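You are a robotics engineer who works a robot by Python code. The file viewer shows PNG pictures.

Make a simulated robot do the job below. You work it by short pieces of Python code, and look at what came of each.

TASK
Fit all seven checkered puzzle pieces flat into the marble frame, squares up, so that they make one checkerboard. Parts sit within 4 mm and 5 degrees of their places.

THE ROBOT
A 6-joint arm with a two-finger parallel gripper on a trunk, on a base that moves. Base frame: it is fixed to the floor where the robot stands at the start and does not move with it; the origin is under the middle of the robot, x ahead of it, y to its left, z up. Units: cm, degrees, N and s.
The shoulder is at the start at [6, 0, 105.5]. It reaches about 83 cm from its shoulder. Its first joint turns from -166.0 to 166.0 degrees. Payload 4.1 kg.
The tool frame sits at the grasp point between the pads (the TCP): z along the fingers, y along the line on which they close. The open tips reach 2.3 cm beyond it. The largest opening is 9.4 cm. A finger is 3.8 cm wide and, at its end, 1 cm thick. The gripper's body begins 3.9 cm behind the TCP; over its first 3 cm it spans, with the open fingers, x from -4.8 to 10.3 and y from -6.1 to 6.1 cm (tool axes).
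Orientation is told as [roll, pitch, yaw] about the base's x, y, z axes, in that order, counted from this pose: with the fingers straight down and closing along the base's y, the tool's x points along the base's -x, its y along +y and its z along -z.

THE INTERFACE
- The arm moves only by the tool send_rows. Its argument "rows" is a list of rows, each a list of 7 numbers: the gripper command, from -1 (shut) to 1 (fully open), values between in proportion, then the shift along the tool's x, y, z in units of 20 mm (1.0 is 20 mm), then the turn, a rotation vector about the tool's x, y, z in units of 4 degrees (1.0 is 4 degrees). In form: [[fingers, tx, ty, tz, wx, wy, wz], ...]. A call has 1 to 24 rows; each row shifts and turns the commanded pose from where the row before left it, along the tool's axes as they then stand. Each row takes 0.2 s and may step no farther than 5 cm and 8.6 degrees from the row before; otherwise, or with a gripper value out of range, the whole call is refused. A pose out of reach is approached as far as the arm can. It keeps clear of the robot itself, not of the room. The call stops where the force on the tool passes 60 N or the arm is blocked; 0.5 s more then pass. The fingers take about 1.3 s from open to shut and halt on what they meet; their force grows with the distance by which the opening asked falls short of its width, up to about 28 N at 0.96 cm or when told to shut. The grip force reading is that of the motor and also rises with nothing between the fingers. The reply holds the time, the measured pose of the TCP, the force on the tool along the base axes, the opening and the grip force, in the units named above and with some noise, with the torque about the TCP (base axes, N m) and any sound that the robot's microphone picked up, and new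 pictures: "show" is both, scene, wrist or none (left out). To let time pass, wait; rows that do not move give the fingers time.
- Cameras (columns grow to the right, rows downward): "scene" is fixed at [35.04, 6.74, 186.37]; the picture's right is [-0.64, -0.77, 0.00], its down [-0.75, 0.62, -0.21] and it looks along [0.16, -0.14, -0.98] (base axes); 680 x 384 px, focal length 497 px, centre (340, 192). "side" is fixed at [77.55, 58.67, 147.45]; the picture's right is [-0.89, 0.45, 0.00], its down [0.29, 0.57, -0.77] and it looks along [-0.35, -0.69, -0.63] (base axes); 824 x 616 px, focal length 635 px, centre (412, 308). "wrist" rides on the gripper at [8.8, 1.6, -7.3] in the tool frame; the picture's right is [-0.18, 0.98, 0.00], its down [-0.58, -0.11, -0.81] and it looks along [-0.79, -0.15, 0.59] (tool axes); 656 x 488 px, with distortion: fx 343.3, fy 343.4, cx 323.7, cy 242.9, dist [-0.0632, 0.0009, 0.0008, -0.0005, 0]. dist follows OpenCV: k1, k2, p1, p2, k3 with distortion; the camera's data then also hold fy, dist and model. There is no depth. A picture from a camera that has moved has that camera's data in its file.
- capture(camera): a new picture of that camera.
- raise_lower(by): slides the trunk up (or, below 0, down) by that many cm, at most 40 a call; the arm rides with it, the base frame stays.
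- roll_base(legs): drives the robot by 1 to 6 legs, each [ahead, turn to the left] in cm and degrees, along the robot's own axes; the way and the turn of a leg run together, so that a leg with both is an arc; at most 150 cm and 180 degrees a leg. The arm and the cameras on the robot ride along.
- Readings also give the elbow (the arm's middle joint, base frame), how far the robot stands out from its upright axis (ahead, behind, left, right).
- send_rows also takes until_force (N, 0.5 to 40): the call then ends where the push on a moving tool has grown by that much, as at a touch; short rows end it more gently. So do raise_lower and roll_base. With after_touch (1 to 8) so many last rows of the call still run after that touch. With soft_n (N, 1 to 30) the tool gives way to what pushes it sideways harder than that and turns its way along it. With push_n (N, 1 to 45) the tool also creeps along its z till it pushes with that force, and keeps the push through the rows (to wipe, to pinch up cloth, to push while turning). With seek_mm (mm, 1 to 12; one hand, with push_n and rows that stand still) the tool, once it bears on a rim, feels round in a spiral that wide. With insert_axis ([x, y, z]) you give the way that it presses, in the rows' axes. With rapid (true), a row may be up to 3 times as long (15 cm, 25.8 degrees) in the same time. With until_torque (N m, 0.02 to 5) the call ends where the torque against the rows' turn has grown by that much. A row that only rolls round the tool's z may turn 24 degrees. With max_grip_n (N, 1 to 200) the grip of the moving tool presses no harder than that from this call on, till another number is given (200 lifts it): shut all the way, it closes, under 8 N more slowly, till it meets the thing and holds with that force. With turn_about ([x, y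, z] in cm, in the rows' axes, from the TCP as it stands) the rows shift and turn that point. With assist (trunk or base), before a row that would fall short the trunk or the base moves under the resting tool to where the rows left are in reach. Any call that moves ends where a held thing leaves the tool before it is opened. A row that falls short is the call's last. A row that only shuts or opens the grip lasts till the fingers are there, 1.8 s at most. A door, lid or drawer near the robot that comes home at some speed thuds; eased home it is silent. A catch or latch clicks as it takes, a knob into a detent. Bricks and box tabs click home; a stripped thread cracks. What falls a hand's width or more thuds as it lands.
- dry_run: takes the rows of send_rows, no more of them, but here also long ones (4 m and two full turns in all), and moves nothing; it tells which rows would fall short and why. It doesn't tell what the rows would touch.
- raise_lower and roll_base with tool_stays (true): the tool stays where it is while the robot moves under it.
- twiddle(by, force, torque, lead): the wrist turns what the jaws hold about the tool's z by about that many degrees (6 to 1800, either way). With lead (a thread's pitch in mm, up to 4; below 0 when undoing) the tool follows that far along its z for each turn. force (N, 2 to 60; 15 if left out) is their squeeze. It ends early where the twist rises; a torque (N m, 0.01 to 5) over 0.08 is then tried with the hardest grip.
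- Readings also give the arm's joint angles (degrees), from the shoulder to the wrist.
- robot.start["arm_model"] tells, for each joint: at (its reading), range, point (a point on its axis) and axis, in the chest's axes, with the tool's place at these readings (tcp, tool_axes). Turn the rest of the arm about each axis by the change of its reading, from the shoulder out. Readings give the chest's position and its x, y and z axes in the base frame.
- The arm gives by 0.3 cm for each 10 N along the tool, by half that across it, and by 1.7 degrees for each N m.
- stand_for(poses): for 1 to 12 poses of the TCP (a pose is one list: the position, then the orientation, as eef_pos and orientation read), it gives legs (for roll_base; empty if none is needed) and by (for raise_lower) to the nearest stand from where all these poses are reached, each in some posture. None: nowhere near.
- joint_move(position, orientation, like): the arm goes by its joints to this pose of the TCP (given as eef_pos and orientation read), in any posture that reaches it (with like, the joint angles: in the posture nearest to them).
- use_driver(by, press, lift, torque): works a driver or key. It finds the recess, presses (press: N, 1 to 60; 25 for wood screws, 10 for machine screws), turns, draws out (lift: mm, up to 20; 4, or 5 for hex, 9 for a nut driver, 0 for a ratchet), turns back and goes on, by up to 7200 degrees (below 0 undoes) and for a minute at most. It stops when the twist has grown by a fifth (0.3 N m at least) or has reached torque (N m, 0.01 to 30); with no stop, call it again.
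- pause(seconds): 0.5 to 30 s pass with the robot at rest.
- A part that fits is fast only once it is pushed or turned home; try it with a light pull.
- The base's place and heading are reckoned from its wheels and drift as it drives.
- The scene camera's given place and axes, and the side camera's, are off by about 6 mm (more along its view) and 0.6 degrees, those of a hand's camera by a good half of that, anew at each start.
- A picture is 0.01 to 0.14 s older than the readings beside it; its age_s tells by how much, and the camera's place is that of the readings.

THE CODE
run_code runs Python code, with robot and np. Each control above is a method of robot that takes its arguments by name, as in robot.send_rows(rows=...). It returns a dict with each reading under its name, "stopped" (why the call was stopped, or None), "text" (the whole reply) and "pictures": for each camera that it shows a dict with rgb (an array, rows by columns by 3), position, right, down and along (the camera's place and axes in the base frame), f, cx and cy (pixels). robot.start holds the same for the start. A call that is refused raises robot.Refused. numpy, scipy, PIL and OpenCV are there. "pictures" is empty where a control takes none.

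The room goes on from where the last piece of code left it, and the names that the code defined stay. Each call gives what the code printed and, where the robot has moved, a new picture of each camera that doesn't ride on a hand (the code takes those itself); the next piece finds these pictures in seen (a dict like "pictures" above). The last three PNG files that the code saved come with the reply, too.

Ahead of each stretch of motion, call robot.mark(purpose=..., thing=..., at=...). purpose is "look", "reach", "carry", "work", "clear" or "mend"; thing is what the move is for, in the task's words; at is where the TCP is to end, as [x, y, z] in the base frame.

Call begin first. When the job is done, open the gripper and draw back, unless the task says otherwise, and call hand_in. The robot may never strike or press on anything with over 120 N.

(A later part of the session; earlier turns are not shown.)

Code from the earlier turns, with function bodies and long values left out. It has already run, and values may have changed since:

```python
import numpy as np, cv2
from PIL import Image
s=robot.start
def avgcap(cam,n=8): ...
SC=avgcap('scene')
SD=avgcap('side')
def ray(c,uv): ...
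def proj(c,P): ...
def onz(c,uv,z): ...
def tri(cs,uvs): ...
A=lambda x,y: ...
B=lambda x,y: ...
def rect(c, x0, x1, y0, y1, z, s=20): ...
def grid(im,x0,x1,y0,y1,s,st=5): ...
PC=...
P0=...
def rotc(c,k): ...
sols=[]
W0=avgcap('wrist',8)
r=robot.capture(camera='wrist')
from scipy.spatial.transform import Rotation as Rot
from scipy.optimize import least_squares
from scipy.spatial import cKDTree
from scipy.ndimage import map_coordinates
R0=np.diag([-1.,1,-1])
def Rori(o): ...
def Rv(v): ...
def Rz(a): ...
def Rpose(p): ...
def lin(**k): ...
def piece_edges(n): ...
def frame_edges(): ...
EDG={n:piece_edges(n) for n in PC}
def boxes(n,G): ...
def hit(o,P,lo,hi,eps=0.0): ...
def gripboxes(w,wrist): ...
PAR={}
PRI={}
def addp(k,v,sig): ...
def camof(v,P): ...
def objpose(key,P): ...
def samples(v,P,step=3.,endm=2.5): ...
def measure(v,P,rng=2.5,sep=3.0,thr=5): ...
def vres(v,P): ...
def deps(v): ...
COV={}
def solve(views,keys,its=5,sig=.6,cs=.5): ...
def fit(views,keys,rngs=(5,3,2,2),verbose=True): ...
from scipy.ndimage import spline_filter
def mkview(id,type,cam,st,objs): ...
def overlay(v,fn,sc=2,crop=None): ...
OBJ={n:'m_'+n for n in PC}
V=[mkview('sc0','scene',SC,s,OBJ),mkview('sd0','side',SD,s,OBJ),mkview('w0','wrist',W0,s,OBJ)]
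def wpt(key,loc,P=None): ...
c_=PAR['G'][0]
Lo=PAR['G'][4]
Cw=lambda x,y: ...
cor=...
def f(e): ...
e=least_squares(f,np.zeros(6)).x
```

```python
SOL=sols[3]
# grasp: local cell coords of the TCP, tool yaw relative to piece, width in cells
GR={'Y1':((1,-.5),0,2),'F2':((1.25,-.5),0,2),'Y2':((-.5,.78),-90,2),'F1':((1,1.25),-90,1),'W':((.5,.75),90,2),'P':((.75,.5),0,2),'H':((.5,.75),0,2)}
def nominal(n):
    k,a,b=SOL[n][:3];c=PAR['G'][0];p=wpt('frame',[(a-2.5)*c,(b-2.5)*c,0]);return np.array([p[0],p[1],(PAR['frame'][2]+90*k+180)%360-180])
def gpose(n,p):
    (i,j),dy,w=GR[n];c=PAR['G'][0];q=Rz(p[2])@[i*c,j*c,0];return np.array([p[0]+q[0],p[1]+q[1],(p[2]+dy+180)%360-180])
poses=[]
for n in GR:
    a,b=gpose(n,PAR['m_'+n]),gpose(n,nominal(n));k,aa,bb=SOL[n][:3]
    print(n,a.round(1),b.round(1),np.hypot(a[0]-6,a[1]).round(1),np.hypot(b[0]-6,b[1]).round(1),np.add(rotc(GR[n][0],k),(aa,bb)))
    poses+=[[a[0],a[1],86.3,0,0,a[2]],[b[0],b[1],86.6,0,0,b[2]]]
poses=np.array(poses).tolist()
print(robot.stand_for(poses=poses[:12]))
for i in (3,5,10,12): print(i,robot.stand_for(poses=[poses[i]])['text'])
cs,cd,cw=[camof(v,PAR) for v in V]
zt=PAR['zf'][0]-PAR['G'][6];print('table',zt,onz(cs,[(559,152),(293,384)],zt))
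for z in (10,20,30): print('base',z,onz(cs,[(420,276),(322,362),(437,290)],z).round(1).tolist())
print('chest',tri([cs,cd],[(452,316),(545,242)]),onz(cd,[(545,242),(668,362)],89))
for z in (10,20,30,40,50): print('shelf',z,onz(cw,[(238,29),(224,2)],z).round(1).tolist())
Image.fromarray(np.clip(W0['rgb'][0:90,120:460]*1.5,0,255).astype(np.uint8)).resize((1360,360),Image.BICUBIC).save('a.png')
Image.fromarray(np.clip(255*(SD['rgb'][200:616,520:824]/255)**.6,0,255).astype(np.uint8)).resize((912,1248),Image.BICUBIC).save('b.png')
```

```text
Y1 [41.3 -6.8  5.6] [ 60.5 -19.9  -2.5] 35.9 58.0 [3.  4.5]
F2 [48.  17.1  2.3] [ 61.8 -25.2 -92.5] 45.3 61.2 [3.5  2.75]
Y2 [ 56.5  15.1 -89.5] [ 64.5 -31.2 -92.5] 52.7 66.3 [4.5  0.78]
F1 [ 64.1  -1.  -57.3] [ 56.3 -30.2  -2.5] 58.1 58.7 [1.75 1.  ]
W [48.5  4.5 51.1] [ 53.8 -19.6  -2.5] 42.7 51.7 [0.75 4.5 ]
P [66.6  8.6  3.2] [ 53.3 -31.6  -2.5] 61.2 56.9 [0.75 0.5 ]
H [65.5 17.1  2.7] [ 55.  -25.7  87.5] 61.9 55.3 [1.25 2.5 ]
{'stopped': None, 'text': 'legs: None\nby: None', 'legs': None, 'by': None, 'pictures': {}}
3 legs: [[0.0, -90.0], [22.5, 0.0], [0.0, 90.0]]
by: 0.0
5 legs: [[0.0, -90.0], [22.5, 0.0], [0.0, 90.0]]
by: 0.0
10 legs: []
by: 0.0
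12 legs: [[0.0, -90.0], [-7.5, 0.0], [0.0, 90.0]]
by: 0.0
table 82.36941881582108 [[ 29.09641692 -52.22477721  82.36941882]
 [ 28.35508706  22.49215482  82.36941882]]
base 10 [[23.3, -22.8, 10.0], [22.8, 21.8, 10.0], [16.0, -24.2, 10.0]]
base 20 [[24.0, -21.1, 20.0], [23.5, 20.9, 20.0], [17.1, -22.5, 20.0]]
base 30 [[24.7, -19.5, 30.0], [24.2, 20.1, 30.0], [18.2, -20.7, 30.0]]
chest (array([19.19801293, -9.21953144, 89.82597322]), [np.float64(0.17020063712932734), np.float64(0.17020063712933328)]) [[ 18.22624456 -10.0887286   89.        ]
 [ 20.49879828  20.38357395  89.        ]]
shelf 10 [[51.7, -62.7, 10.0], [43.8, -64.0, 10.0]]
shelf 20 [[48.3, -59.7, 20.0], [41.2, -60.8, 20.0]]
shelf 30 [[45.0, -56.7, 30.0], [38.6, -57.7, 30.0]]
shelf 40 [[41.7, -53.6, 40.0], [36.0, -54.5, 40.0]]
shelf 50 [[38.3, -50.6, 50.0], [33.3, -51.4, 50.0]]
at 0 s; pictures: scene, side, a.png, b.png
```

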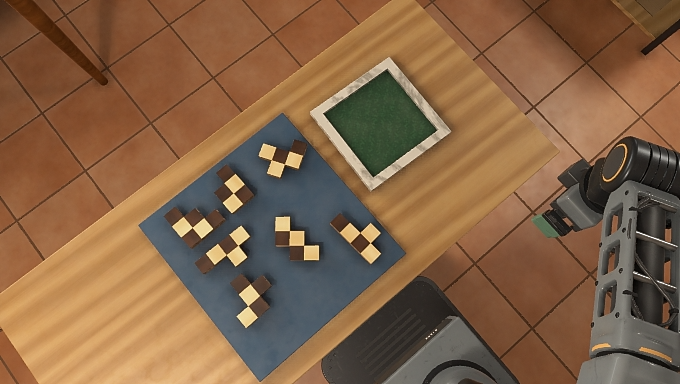

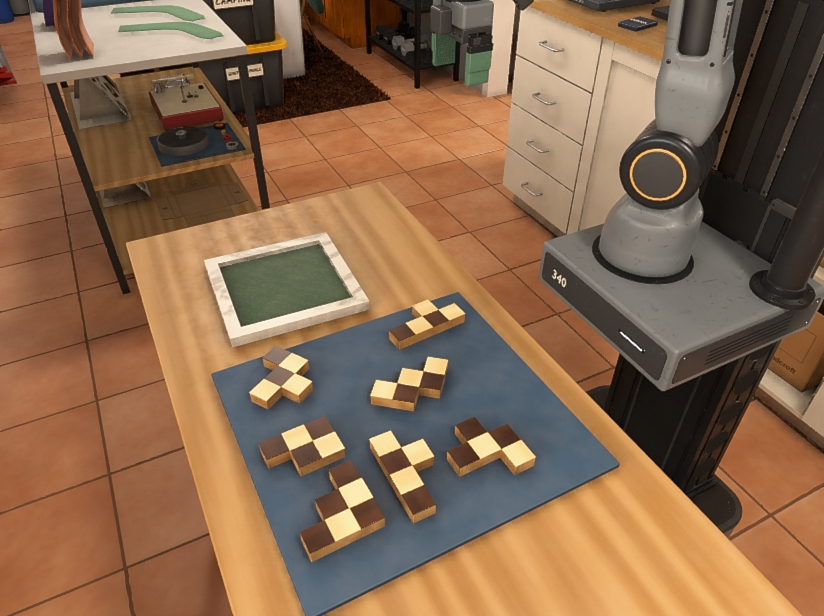

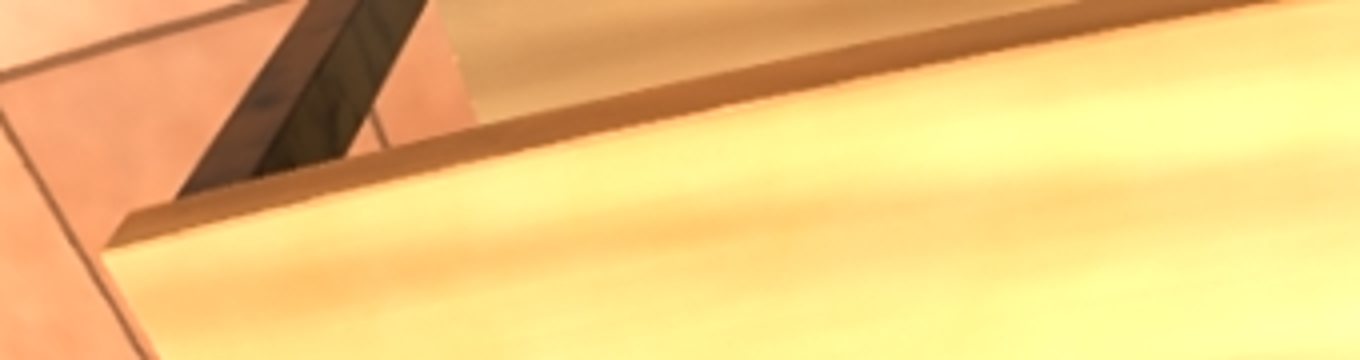

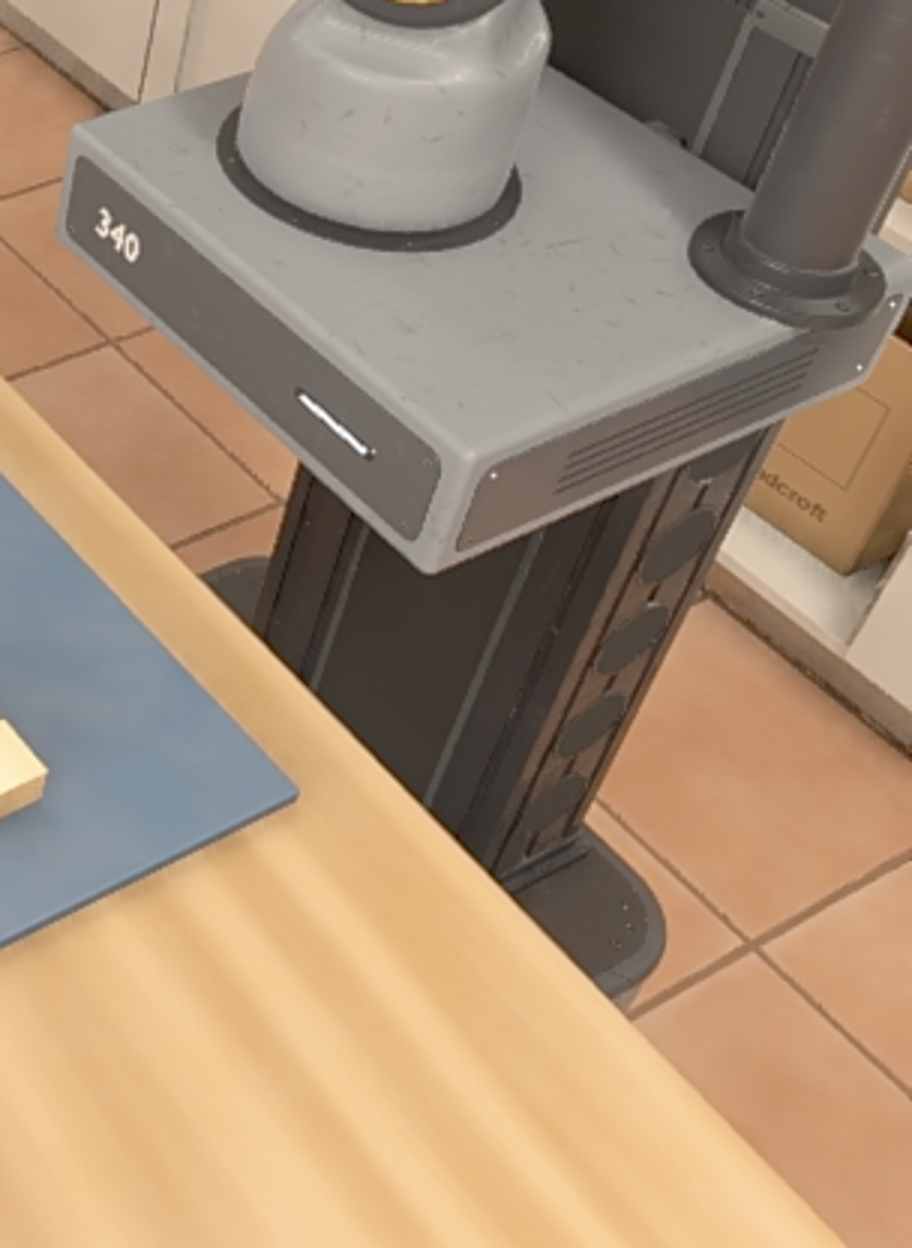

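```python
CMD={'p':np.array(s['eef_pos'],float),'R':Rori(s['orientation']),'g':1.0}
def rowto(p0,Ra,p1,Rb,g):
    return [float(g)]+(Ra.T@(np.array(p1)-p0)/2).tolist()+(np.degrees(Rot.from_matrix(Ra.T@Rb).as_rotvec())/4).tolist()
for q in [(61.8,-25.2,86.6,-92.5),(64.5,-31.2,86.6,-92.5),(62.5,-31.2,86.6,-92.5),(61.5,-31.2,86.6,-92.5),(60.5,-31.2,86.6,-92.5),(65.5,17.1,86.3,2.7),(37.3,-6.8,86.3,5.6),(51,-25.7,87,87.5)]:
    m=np.array([45,-15,95.]);r=robot.dry_run(rows=[rowto(CMD['p'],CMD['R'],m,CMD['R'],1),rowto(m,CMD['R'],q[:3],Rori([0,0,q[3]]),1)]);print(q,r['text'])
for uv in [(164,48),(184,43),(206,39),(194,1),(212,1),(226,1),(147,62),(152,53),(440,1)]:
    print(uv,[onz(cw,[uv],z)[0,:2].round(1).tolist() for z in (82.4,75,65,55)])
```

```text
(61.8, -25.2, 86.6, -92.5) every row is in reach
(64.5, -31.2, 86.6, -92.5) would fall short: row 2 (row 2: the arm is stretched; short by 1.2 cm and 4.0 degrees; no clear posture reaches the last pose from here; it does with the base 10.0 cm ahead and 0.0 to the left; it does with the tool turned by [-1.0, -30.0, 0.0] degrees about the base axes; with assist the robot looks for a place from which the rows are in reach)
(62.5, -31.2, 86.6, -92.5) every row is in reach
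(61.5, -31.2, 86.6, -92.5) every row is in reach
(60.5, -31.2, 86.6, -92.5) every row is in reach
(65.5, 17.1, 86.3, 2.7) every row is in reach
(37.3, -6.8, 86.3, 5.6) every row is in reach
(51, -25.7, 87, 87.5) every row is in reach
(164, 48) [[27.7, -49.5], [30.2, -53.4], [33.6, -58.7], [36.9, -64.0]]
(184, 43) [[27.7, -47.0], [30.2, -50.5], [33.5, -55.1], [36.9, -59.8]]
(206, 39) [[27.8, -44.5], [30.3, -47.5], [33.7, -51.5], [37.1, -55.5]]
(194, 1) [[24.1, -44.1], [25.9, -47.0], [28.3, -50.9], [30.8, -54.8]]
(212, 1) [[24.5, -42.3], [26.4, -44.9], [28.9, -48.3], [31.4, -51.8]]
(226, 1) [[24.8, -40.9], [26.7, -43.2], [29.3, -46.3], [31.9, -49.4]]
(147, 62) [[28.7, -52.2], [31.4, -56.6], [35.0, -62.6], [38.6, -68.7]]
(152, 53) [[27.9, -51.1], [30.4, -55.3], [33.9, -61.0], [37.3, -66.7]]
(440, 1) [[28.6, -20.1], [31.2, -18.4], [34.8, -16.1], [38.4, -13.8]]
at 0 s; pictures: scene, side
```

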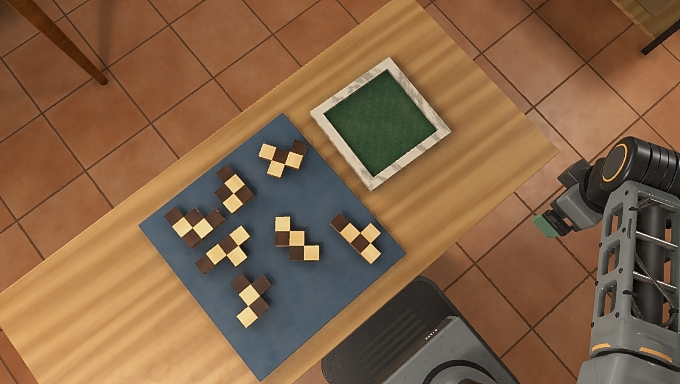

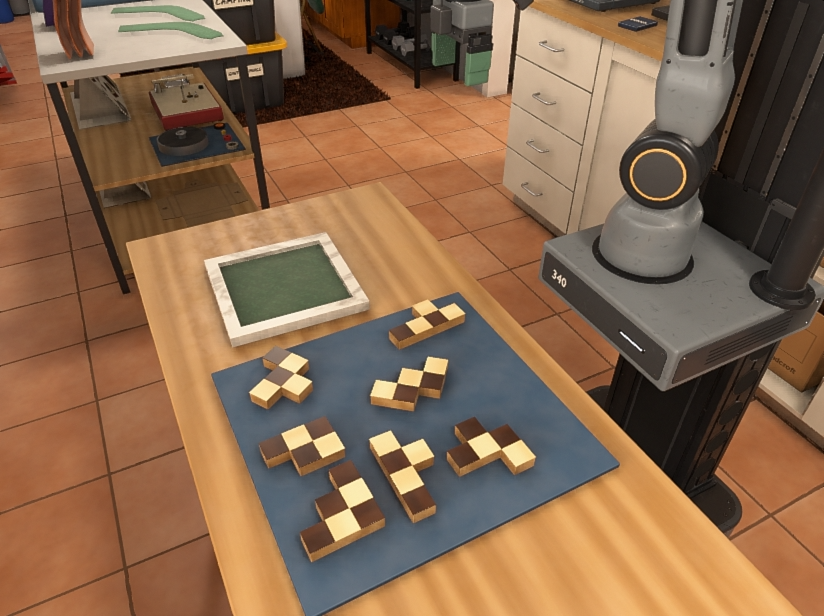

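```python
GR={'Y2':((-1.25,1),0,1),'F2':((-.25,.5),0,2),'F1':((1,1.25),-90,1),'Y1':((-.25,0),0,1),'W':((.5,.75),90,2),'P':((.75,.5),0,2),'H':((.5,.75),0,2)}
NAME={'Y2':'first Y-shaped puzzle piece','F2':'dark F-shaped puzzle piece','F1':'light F-shaped puzzle piece','Y1':'second Y-shaped puzzle piece','W':'W-shaped puzzle piece','P':'P-shaped puzzle piece','H':'six-square puzzle piece'}
from math import comb
gw=lambda w:float(np.clip(w/4.7-1,-1,1))
def plan(ctrl,R1,g=None,vmax=4.6,wmax=8.2,nmin=3,rot=(0,1),gs=(0,0),tail=0):
    C=np.array([CMD['p']]+[np.array(c,float) for c in ctrl]);m=len(C)-1;t=np.linspace(0,1,400)
    Bz=sum(comb(m,i)*((1-t)**(m-i)*t**i)[:,None]*C[i] for i in range(m+1));L=np.r_[0,np.cumsum(np.linalg.norm(np.diff(Bz,axis=0),axis=1))]+t*1e-6
    rv=Rot.from_matrix(CMD['R'].T@R1).as_rotvec();g=CMD['g'] if g is None else g
    for n in range(nmin,80):
        u=(np.arange(n)+.5)/n;sp=np.sin(np.pi/2*np.minimum(1,np.minimum(u,1-u)/.25));sv=np.cumsum(sp)/sp.sum()
        p,R=CMD['p'],CMD['R'];rows=[];pts=[]
        for x in sv:
            q=np.array([np.interp(x*L[-1],L,Bz[:,i]) for i in range(3)]);a=np.clip((x-rot[0])/(rot[1]-rot[0]),0,1)
            Rn=CMD['R']@Rot.from_rotvec(rv*a).as_matrix();b=np.clip((x-gs[0])/max(gs[1]-gs[0],1e-9),0,1)
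            rows.append(rowto(p,R,q,Rn,CMD['g']+(g-CMD['g'])*b));p,R=q,Rn;pts.append(q)
        a=np.array(rows)
        if np.linalg.norm(a[:,1:4],axis=1).max()*2<=vmax and np.linalg.norm(a[:,4:],axis=1).max()*4<=wmax: break
    rows+=[[g,0,0,0,0,0,0]]*tail
    return rows,np.array(pts),R1,g
LOG=[]
def run(pl,**kw):
    global ST
    rows,pts,R1,g=pl
    assert len(rows)<=24,len(rows)
    ST=robot.send_rows(rows=rows,**kw);CMD.update(p=pts[-1],R=R1,g=g);LOG.append((dict(CMD),{k:v for k,v in ST.items() if k!='pictures'}))
    print(len(rows),'rows; cmd',CMD['p'].round(2),Rot.from_matrix(R1@R0).as_euler('xyz',degrees=True).round(2),'| at',ST['eef_pos'],ST['orientation'],'F',ST['wrist_force'],'M',ST['moment'],'w',ST['grip_width'],ST['grasp_force'],'stopped',ST['stopped'])
    ex=[k for k in ST if k not in s]
    if ex: print({k:ST[k] for k in ex})
    return ST
def go(ctrl,R1,g=None,kw={},**k): return run(plan(ctrl,R1,g,**k),**kw)
Ry=lambda y:Rori([0,0,y])
a=gpose('Y2',PAR['m_Y2']);print(a)
robot.mark(purpose='reach',thing=NAME['Y2'],at=[a[0],a[1],86.0])
go([[a[0]-3,a[1]-4,100],[a[0],a[1],90.3]],Ry(a[2]),gw(4.6),gs=(.1,.7))
print(ST['text'])
def look(id,fixed=()):
    vs=[mkview('w'+id,'wrist',avgcap('wrist',4),ST,OBJ)]
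    for t in fixed: vs.append(mkview(t+id,t,avgcap(t,4),ST,OBJ))
    return vs
vs=look('1',('scene','side'));overlay(vs[0],'a.png',2)
print({k:v for k,v in vs[0]['cam'].items() if k!='rgb'})
```

```text
[54.22517961 15.77457572  0.49571906]
17 rows; cmd [54.23 15.77 90.3 ] [0.  0.  0.5] | at [54.26, 15.9, 90.38] [-0.2, 0.0, 0.3] F [-0.2, 0.3, 0.2] M [0.01, 0.0, 0.02] w 4.79 0.1 stopped None
{"joints allow a turn about the tool's z of": [150.0, -190.0]}
t: 3.8
eef_pos: [54.26, 15.9, 90.38]
orientation: [-0.2, 0.0, 0.3]
wrist_force: [-0.2, 0.3, 0.2]
moment: [0.01, 0.0, 0.02]
grip_width: 4.79
grasp_force: 0.1
joint angles: [-18.3, 39.9, 0.0, 90.5, -0.2, 49.6, 18.2]
elbow: [27.51, 7.43, 127.11]
joints allow a turn about the tool's z of: [150.0, -190.0]
trunk travel left (down, up): [-48.5, 10.5]
robot x, y, heading: [-0.09, 0.03, -0.1]
stands out: [59.5, 25.5, 26.9, 26.8]
chest position: [-0.01, 0.16, 105.56]
chest axes: [[1.0, 0.0, -0.0001], [0.0, 1.0, 0.0], [0.0001, 0.0, 1.0]]
{'position': array([45.52, 17.41, 97.63]), 'right': array([ 0.1806,  0.9835, -0.0035]), 'down': array([ 0.581 , -0.1038,  0.8073]), 'along': array([ 0.7937, -0.1478, -0.5901]), 'f': 343.3, 'cx': 323.7, 'cy': 242.9, 'fy': 343.4, 'dist': array([-0.0632,  0.0009,  0.0008, -0.0005,  0.    ]), 'model': 'radial', 'age_s': 0.024, 'r': {'stopped': None, 'text': 'taken', 'taken': ''}}
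at 4 s; pictures: scene, side, a.png
```

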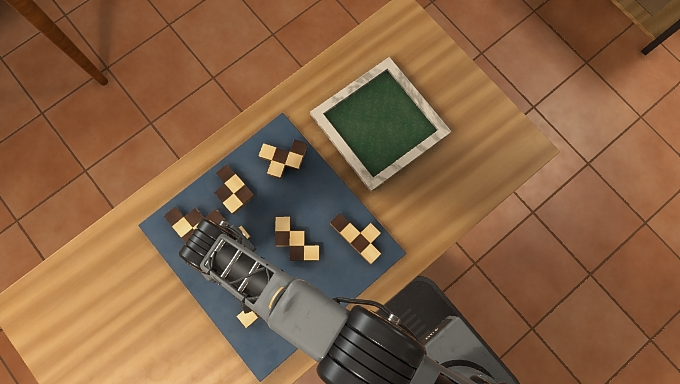

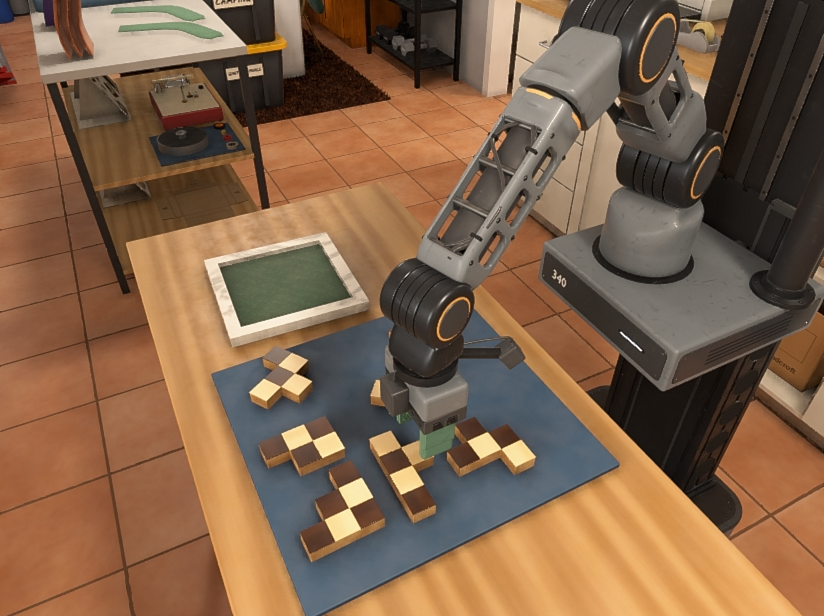

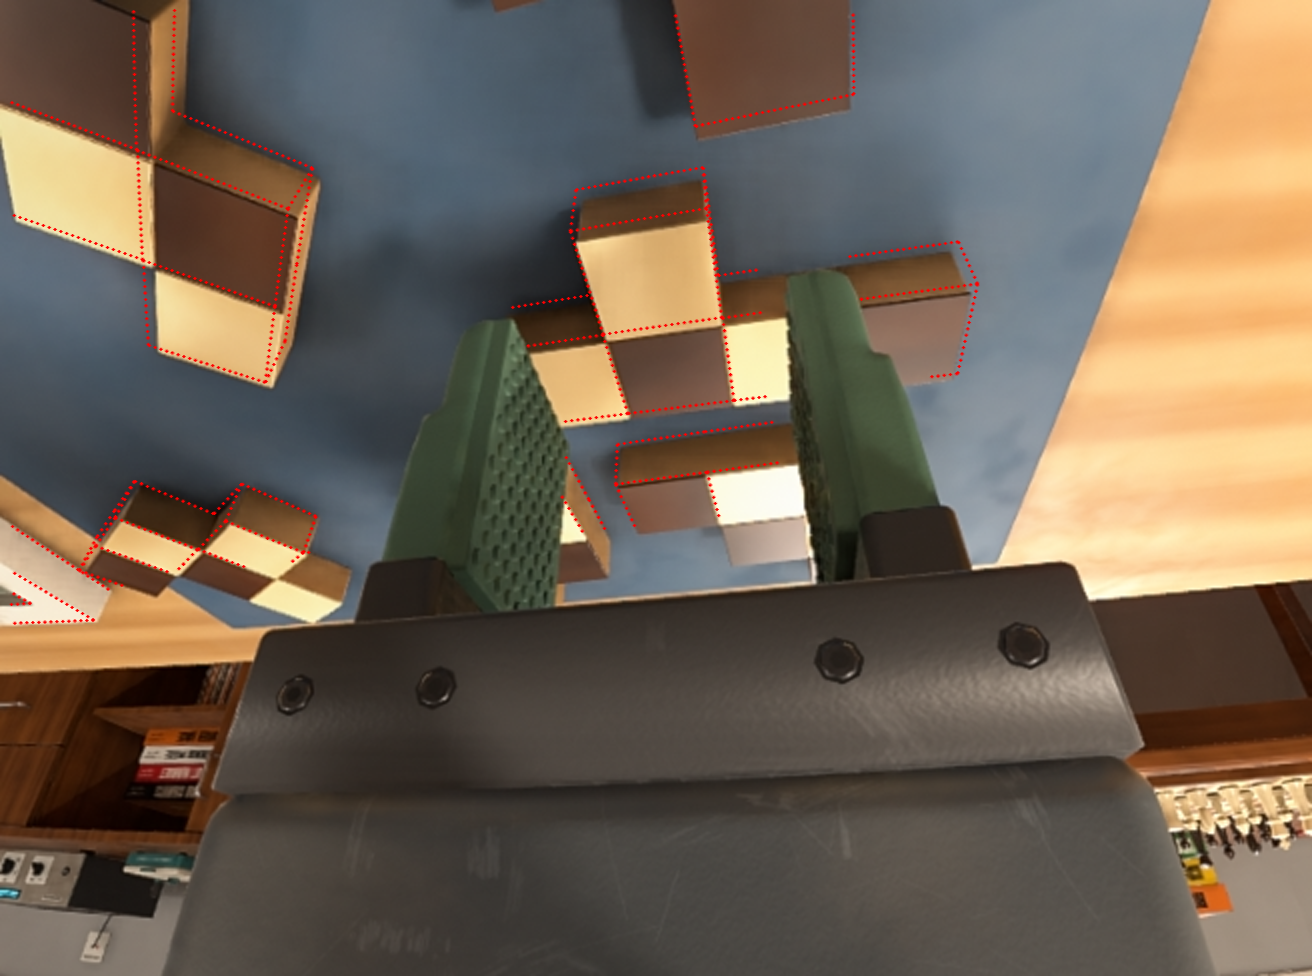

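```python
def gripboxes(w,wrist):
    m=.12 if wrist else .6
    b=[([-1.9-m,w/2-m,-4],[1.9+m,w/2+1+m,2.3+m]),([-1.9-m,-w/2-1-m,-4],[1.9+m,-w/2+m,2.3+m]),
       ([-2-m,w/2-m,-4],[2+m,w/2+1.5+m,.3+m]),([-2-m,-w/2-1.5-m,-4],[2+m,-w/2+m,.3+m])]
    if wrist: b+=[([-4.8,-6.4,-12],[2.4,6.4,-3.7])]
    else: b+=[([-5.5,-5.5,-30],[3.8,5.5,-3.2]),([3,-1,-15],[12,4.5,-5.5])]
    return b
def lockon(v,rngs=(12,9,6,3,2)):
    k='n_'+v['id'];old=PRI[k];PRI[k]=(old[0],np.array([.5]*3+[.5]*3));fit([v],[k],rngs=rngs);PRI[k]=old
lockon(vs[0]);V.append(vs[0]);solve(V,list(PAR),its=8,cs=5);fit(V,list(PAR),rngs=(3,2))
overlay(vs[0],'a.png',3,(0,0,656,330))
im=np.clip(vs[0]['cam']['rgb'],0,255).astype(np.uint8)
Image.fromarray(im[70:260,220:460]).resize((1440,1140),Image.BICUBIC).save('b.png')
Image.fromarray(im[0:200,0:180]).resize((1260,1400),Image.BICUBIC).save('c.png')
```

```text
w1 930 mad 0.27; 
n_w1 [-0.373 -0.007  0.134  0.143  0.063  0.209] +- [0.006 0.004 0.005 0.019 0.026 0.02 ]
sc0 402 mad 0.06; sd0 1149 mad 0.09; w0 633 mad 0.11; w1 940 mad 0.21; 
G [ 3.004  0.027  1.701 18.093 22.086  0.794  1.725] +- [0.005 0.003 0.01  0.03  0.03  0.038 0.021]
zm [82.858] +- [0.282]
zf [83.933] +- [0.282]
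frame [ 58.674 -25.979  -2.796] +- [0.281 0.245 0.09 ]
m_H [64.265 14.736  2.447] +- [0.274 0.243 0.15 ]
m_P [64.547  6.863  2.697] +- [0.275 0.243 0.218]
m_F1 [63.653 -5.829 32.39 ] +- [0.277 0.243 0.173]
m_Y2 [58.122 12.802  0.068] +- [0.273 0.242 0.1  ]
m_F2 [44.275 18.513  1.881] +- [0.271 0.243 0.136]
m_W [ 45.971   3.689 -39.454] +- [0.272 0.242 0.099]
m_Y1 [38.115 -5.585  5.267] +- [0.274 0.242 0.159]
cam_scene [ 0.017 -0.328  0.013  0.319  0.696  0.035  0.273] +- [0.315 0.329 0.306 0.159 0.145 0.077 0.075]
cam_side [-0.281  0.067 -0.305 -0.165  0.201 -0.082  0.429] +- [0.278 0.266 0.284 0.044 0.072 0.055 0.056]
cam_wrist [ 0.161 -0.086 -0.464  0.11  -0.4   -0.017  0.213] +- [0.24  0.249 0.3   0.077 0.085 0.082 0.054]
n_w0 [ 0.006 -0.007 -0.013 -0.08   0.009 -0.106] +- [0.039 0.039 0.035 0.073 0.075 0.073]
n_w1 [-0.01   0.01   0.014  0.053  0.007  0.069] +- [0.039 0.039 0.035 0.072 0.075 0.074]
at 4 s; pictures: a.png, b.png, c.png
```

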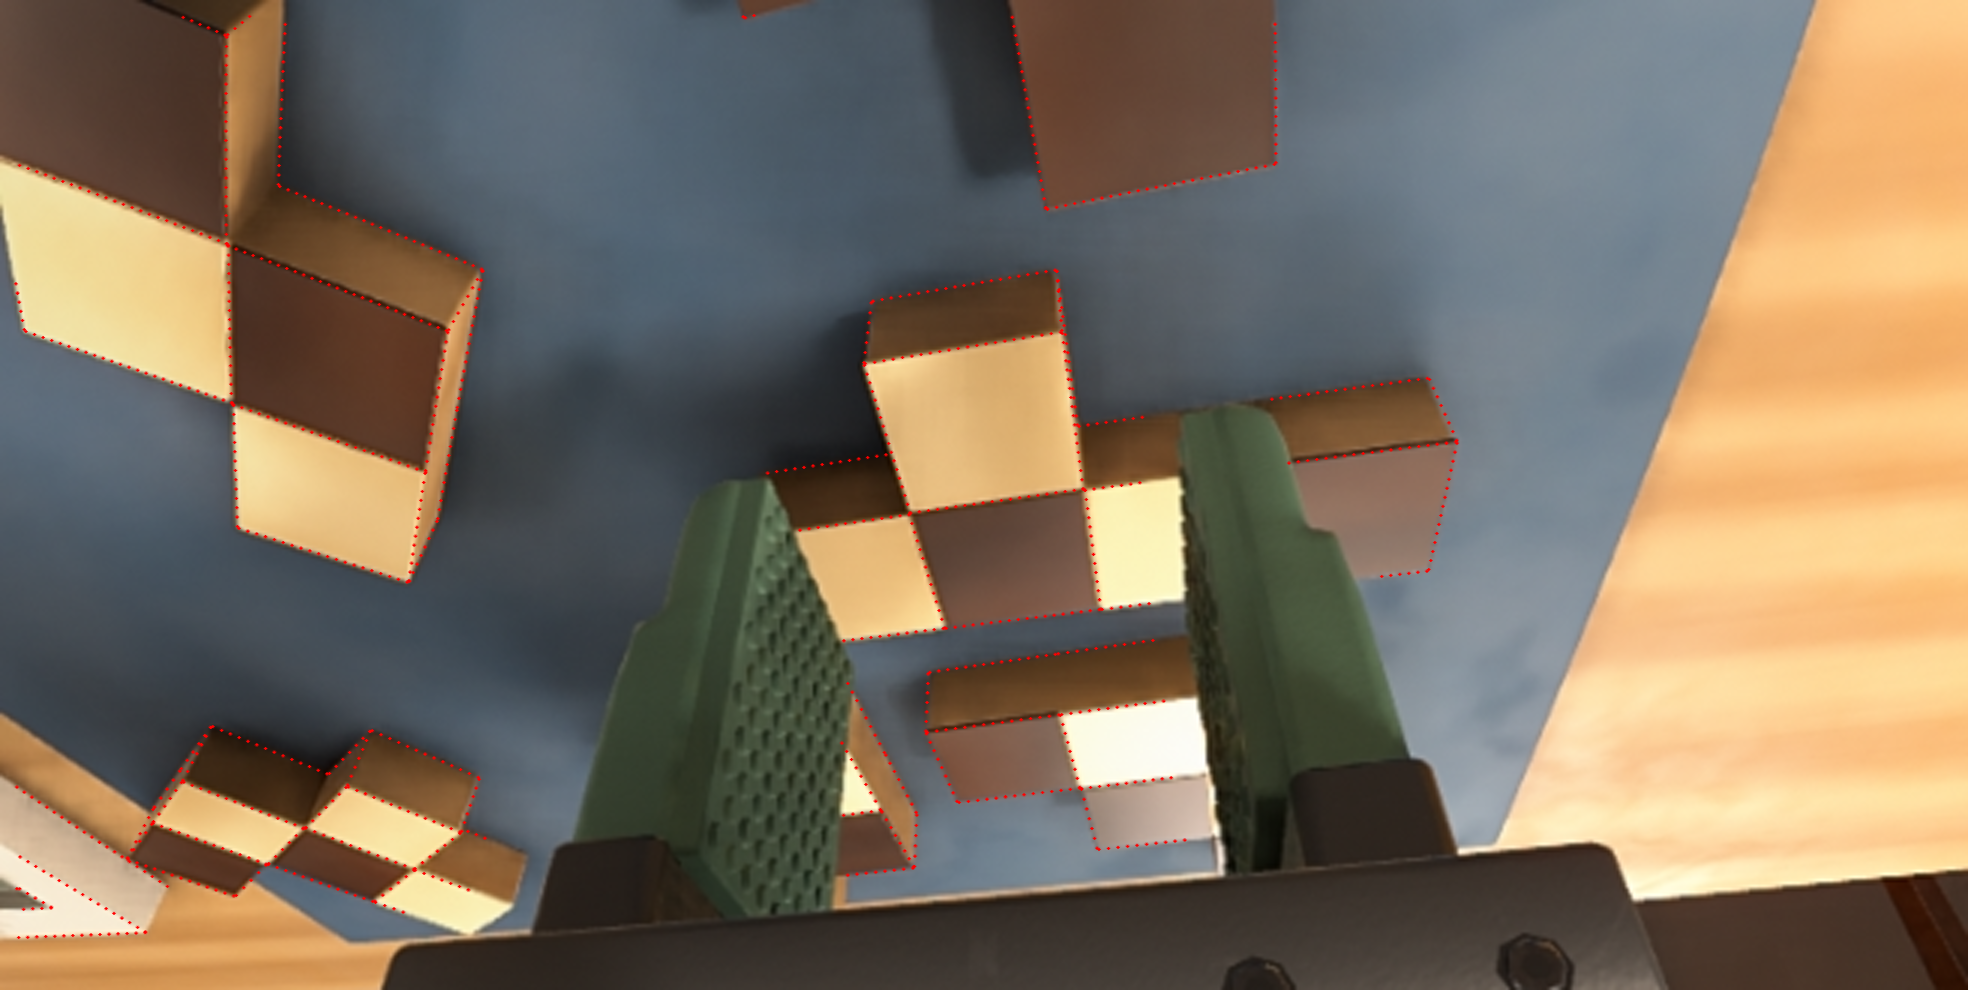

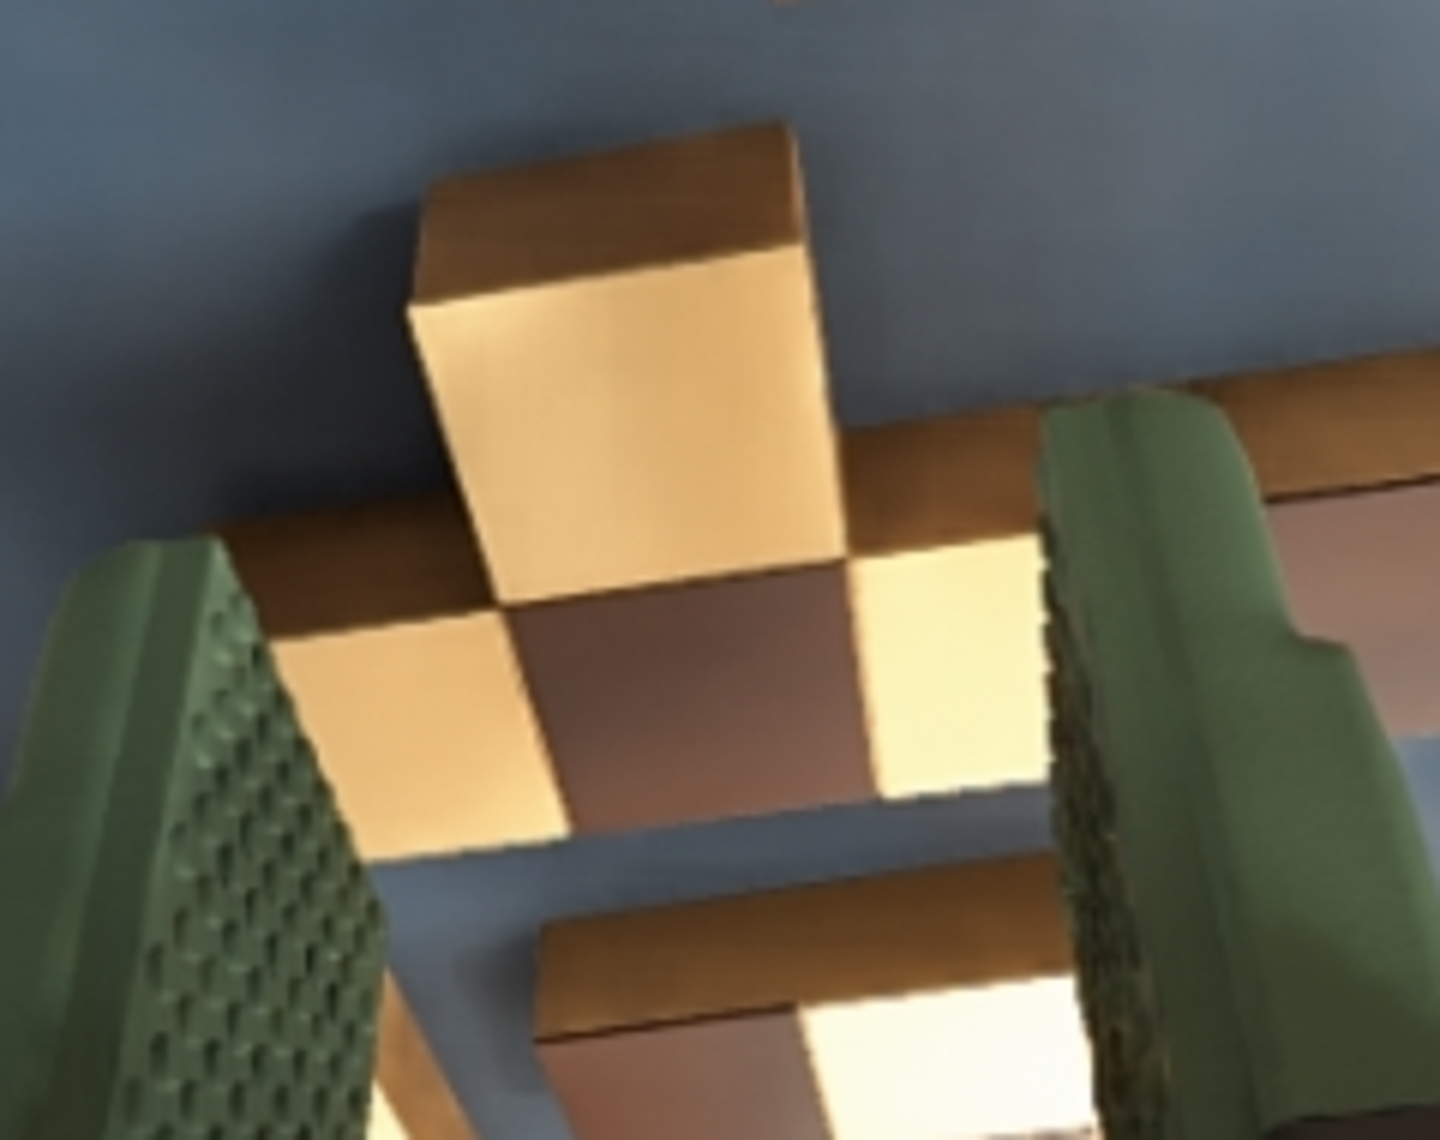

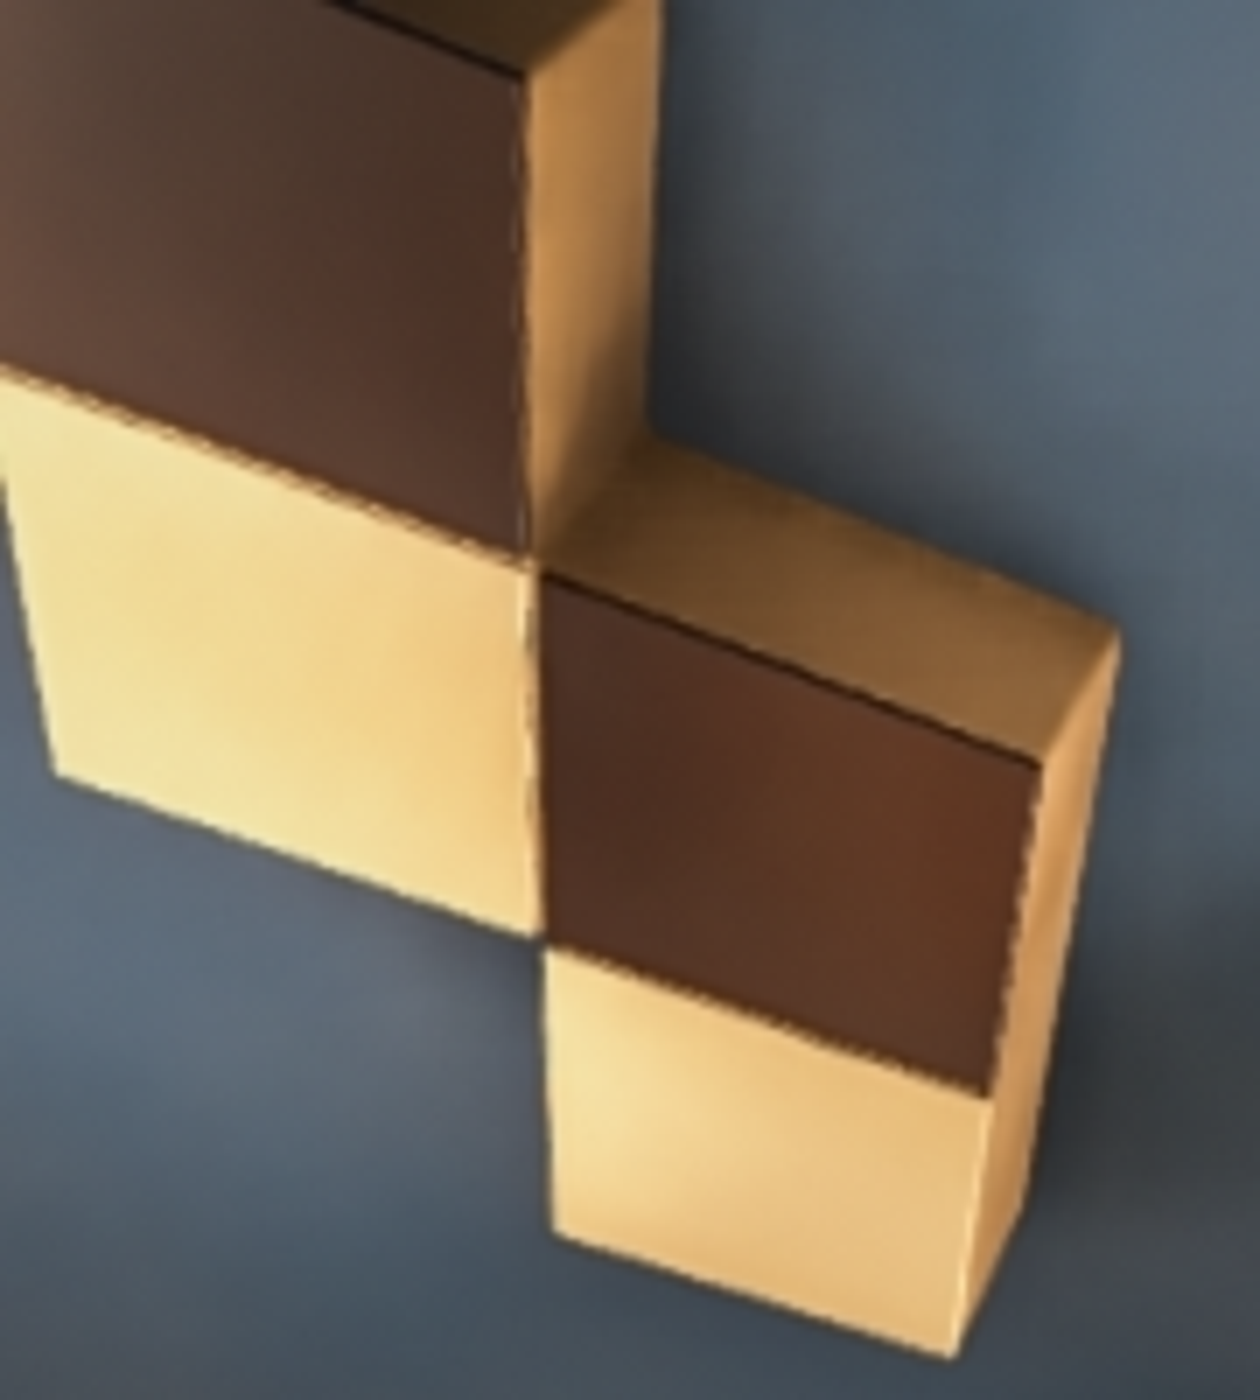

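```python
FC=[(V[2],1,-1,(592/3,508/3),1),(V[2],-1,-1,(708/3,686/3),1),(V[2],1,1,(1393/3,385/3),1),(V[2],-1,1,(1360/3,600/3),.2),
(V[3],1,-1,(220+218/6,70+537/6),1),(V[3],-1,-1,(220+387/6,70+922/6),1),(V[3],1,1,(220+1043/6,70+408/6),1),(V[3],-1,1,(220+1057/6,70+850/6),.2)]
def f(e):
    o=[]
    for v,sx,sy,uv,w in FC:
        P=dict(PAR);P['cam_wrist']=np.r_[e[:3],PAR['cam_wrist'][3:]];P['n_'+v['id']]=np.zeros(6)
        o+=list(w*(proj(camof(v,P),v['tcp']+v['R']@np.array([sx*e[3],sy*(v['w']/2+e[4]),2.3]))[0]-uv))
    return np.array(o)
r=least_squares(f,[0,0,0,1.7,0]);print(r.x.round(3),r.fun.round(1),np.sqrt(np.diag(np.linalg.inv(r.jac.T@r.jac)))*.5)
PAR['cam_wrist'][:3]=r.x[:3];PRI['cam_wrist']=(np.r_[r.x[:3],0,0,0,0],np.array([.05,.08,.1,.3,.3,.3,.5]))
solve(V,list(PAR),its=8,cs=5);fit(V,list(PAR),rngs=(2,))
def drawfing(v,fn,sc,half=40):
    c=camof(v,PAR);u0=proj(c,v['tcp'])[0].astype(int);x0,y0=max(0,u0[0]-half),max(0,u0[1]-half)
    im=cv2.resize(np.clip(c['rgb'][y0:y0+2*half,x0:x0+2*half],0,255).astype(np.uint8),None,fx=sc,fy=sc,interpolation=cv2.INTER_CUBIC)
    for sy in(-1,1):
        q=np.array([[a*r.x[3],sy*(v['w']/2+b),2.3] for a,b in[(1,0),(-1,0),(-1,1),(1,1)]]);u=(proj(c,v['tcp']+q@v['R'].T)-[x0,y0])*sc
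        cv2.polylines(im,[u.round().astype(np.int32)],True,(255,0,0),1)
    Image.fromarray(im).save(fn)
drawfing(V[1],'a.png',10,45);drawfing(vs[2],'b.png',10,45);drawfing(V[0],'c.png',10,45)
```

```text
[-0.067 -0.339 -0.528  1.827  0.05 ] [ 1.7 -3.2  0.6 -1.7  1.2 -2.7  0.1  0.1 -1.4  2.6 -0.9  1.6 -1.2  3.1 -0.1 -0. ] [0.00796919 0.01738142 0.09006665 0.01738521 0.02539511]
sc0 400 mad 0.06; sd0 1151 mad 0.09; w0 640 mad 0.11; w1 954 mad 0.21; 
G [ 3.004  0.027  1.699 18.092 22.088  0.79   1.725] +- [0.005 0.003 0.01  0.03  0.03  0.036 0.021]
zm [82.703] +- [0.097]
zf [83.776] +- [0.098]
frame [ 58.427 -26.158  -2.797] +- [0.11  0.073 0.089]
m_H [64.022 14.559  2.448] +- [0.105 0.073 0.149]
m_P [64.302  6.686  2.678] +- [0.105 0.072 0.228]
m_F1 [63.409 -6.007 32.408] +- [0.106 0.073 0.167]
m_Y2 [57.878 12.625  0.071] +- [0.101 0.069 0.101]
m_F2 [44.03  18.337  1.872] +- [0.097 0.068 0.136]
m_W [ 45.725   3.512 -39.45 ] +- [0.097 0.065 0.099]
m_Y1 [37.868 -5.763  5.264] +- [0.097 0.064 0.158]
cam_scene [ 0.234 -0.285  0.136  0.284  0.737  0.03   0.278] +- [0.262 0.288 0.14  0.153 0.14  0.077 0.075]
cam_side [-0.153  0.023 -0.004 -0.162  0.208 -0.082  0.428] +- [0.142 0.11  0.137 0.044 0.071 0.054 0.056]
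cam_wrist [-0.06  -0.339 -0.543  0.107 -0.4   -0.014  0.214] +- [0.05  0.079 0.097 0.076 0.085 0.082 0.054]
n_w0 [ 0.005 -0.007 -0.013 -0.082  0.01  -0.107] +- [0.039 0.039 0.035 0.073 0.075 0.073]
n_w1 [-0.006  0.012  0.015  0.053  0.008  0.068] +- [0.039 0.039 0.035 0.072 0.075 0.074]
at 4 s; pictures: a.png, b.png, c.png
```

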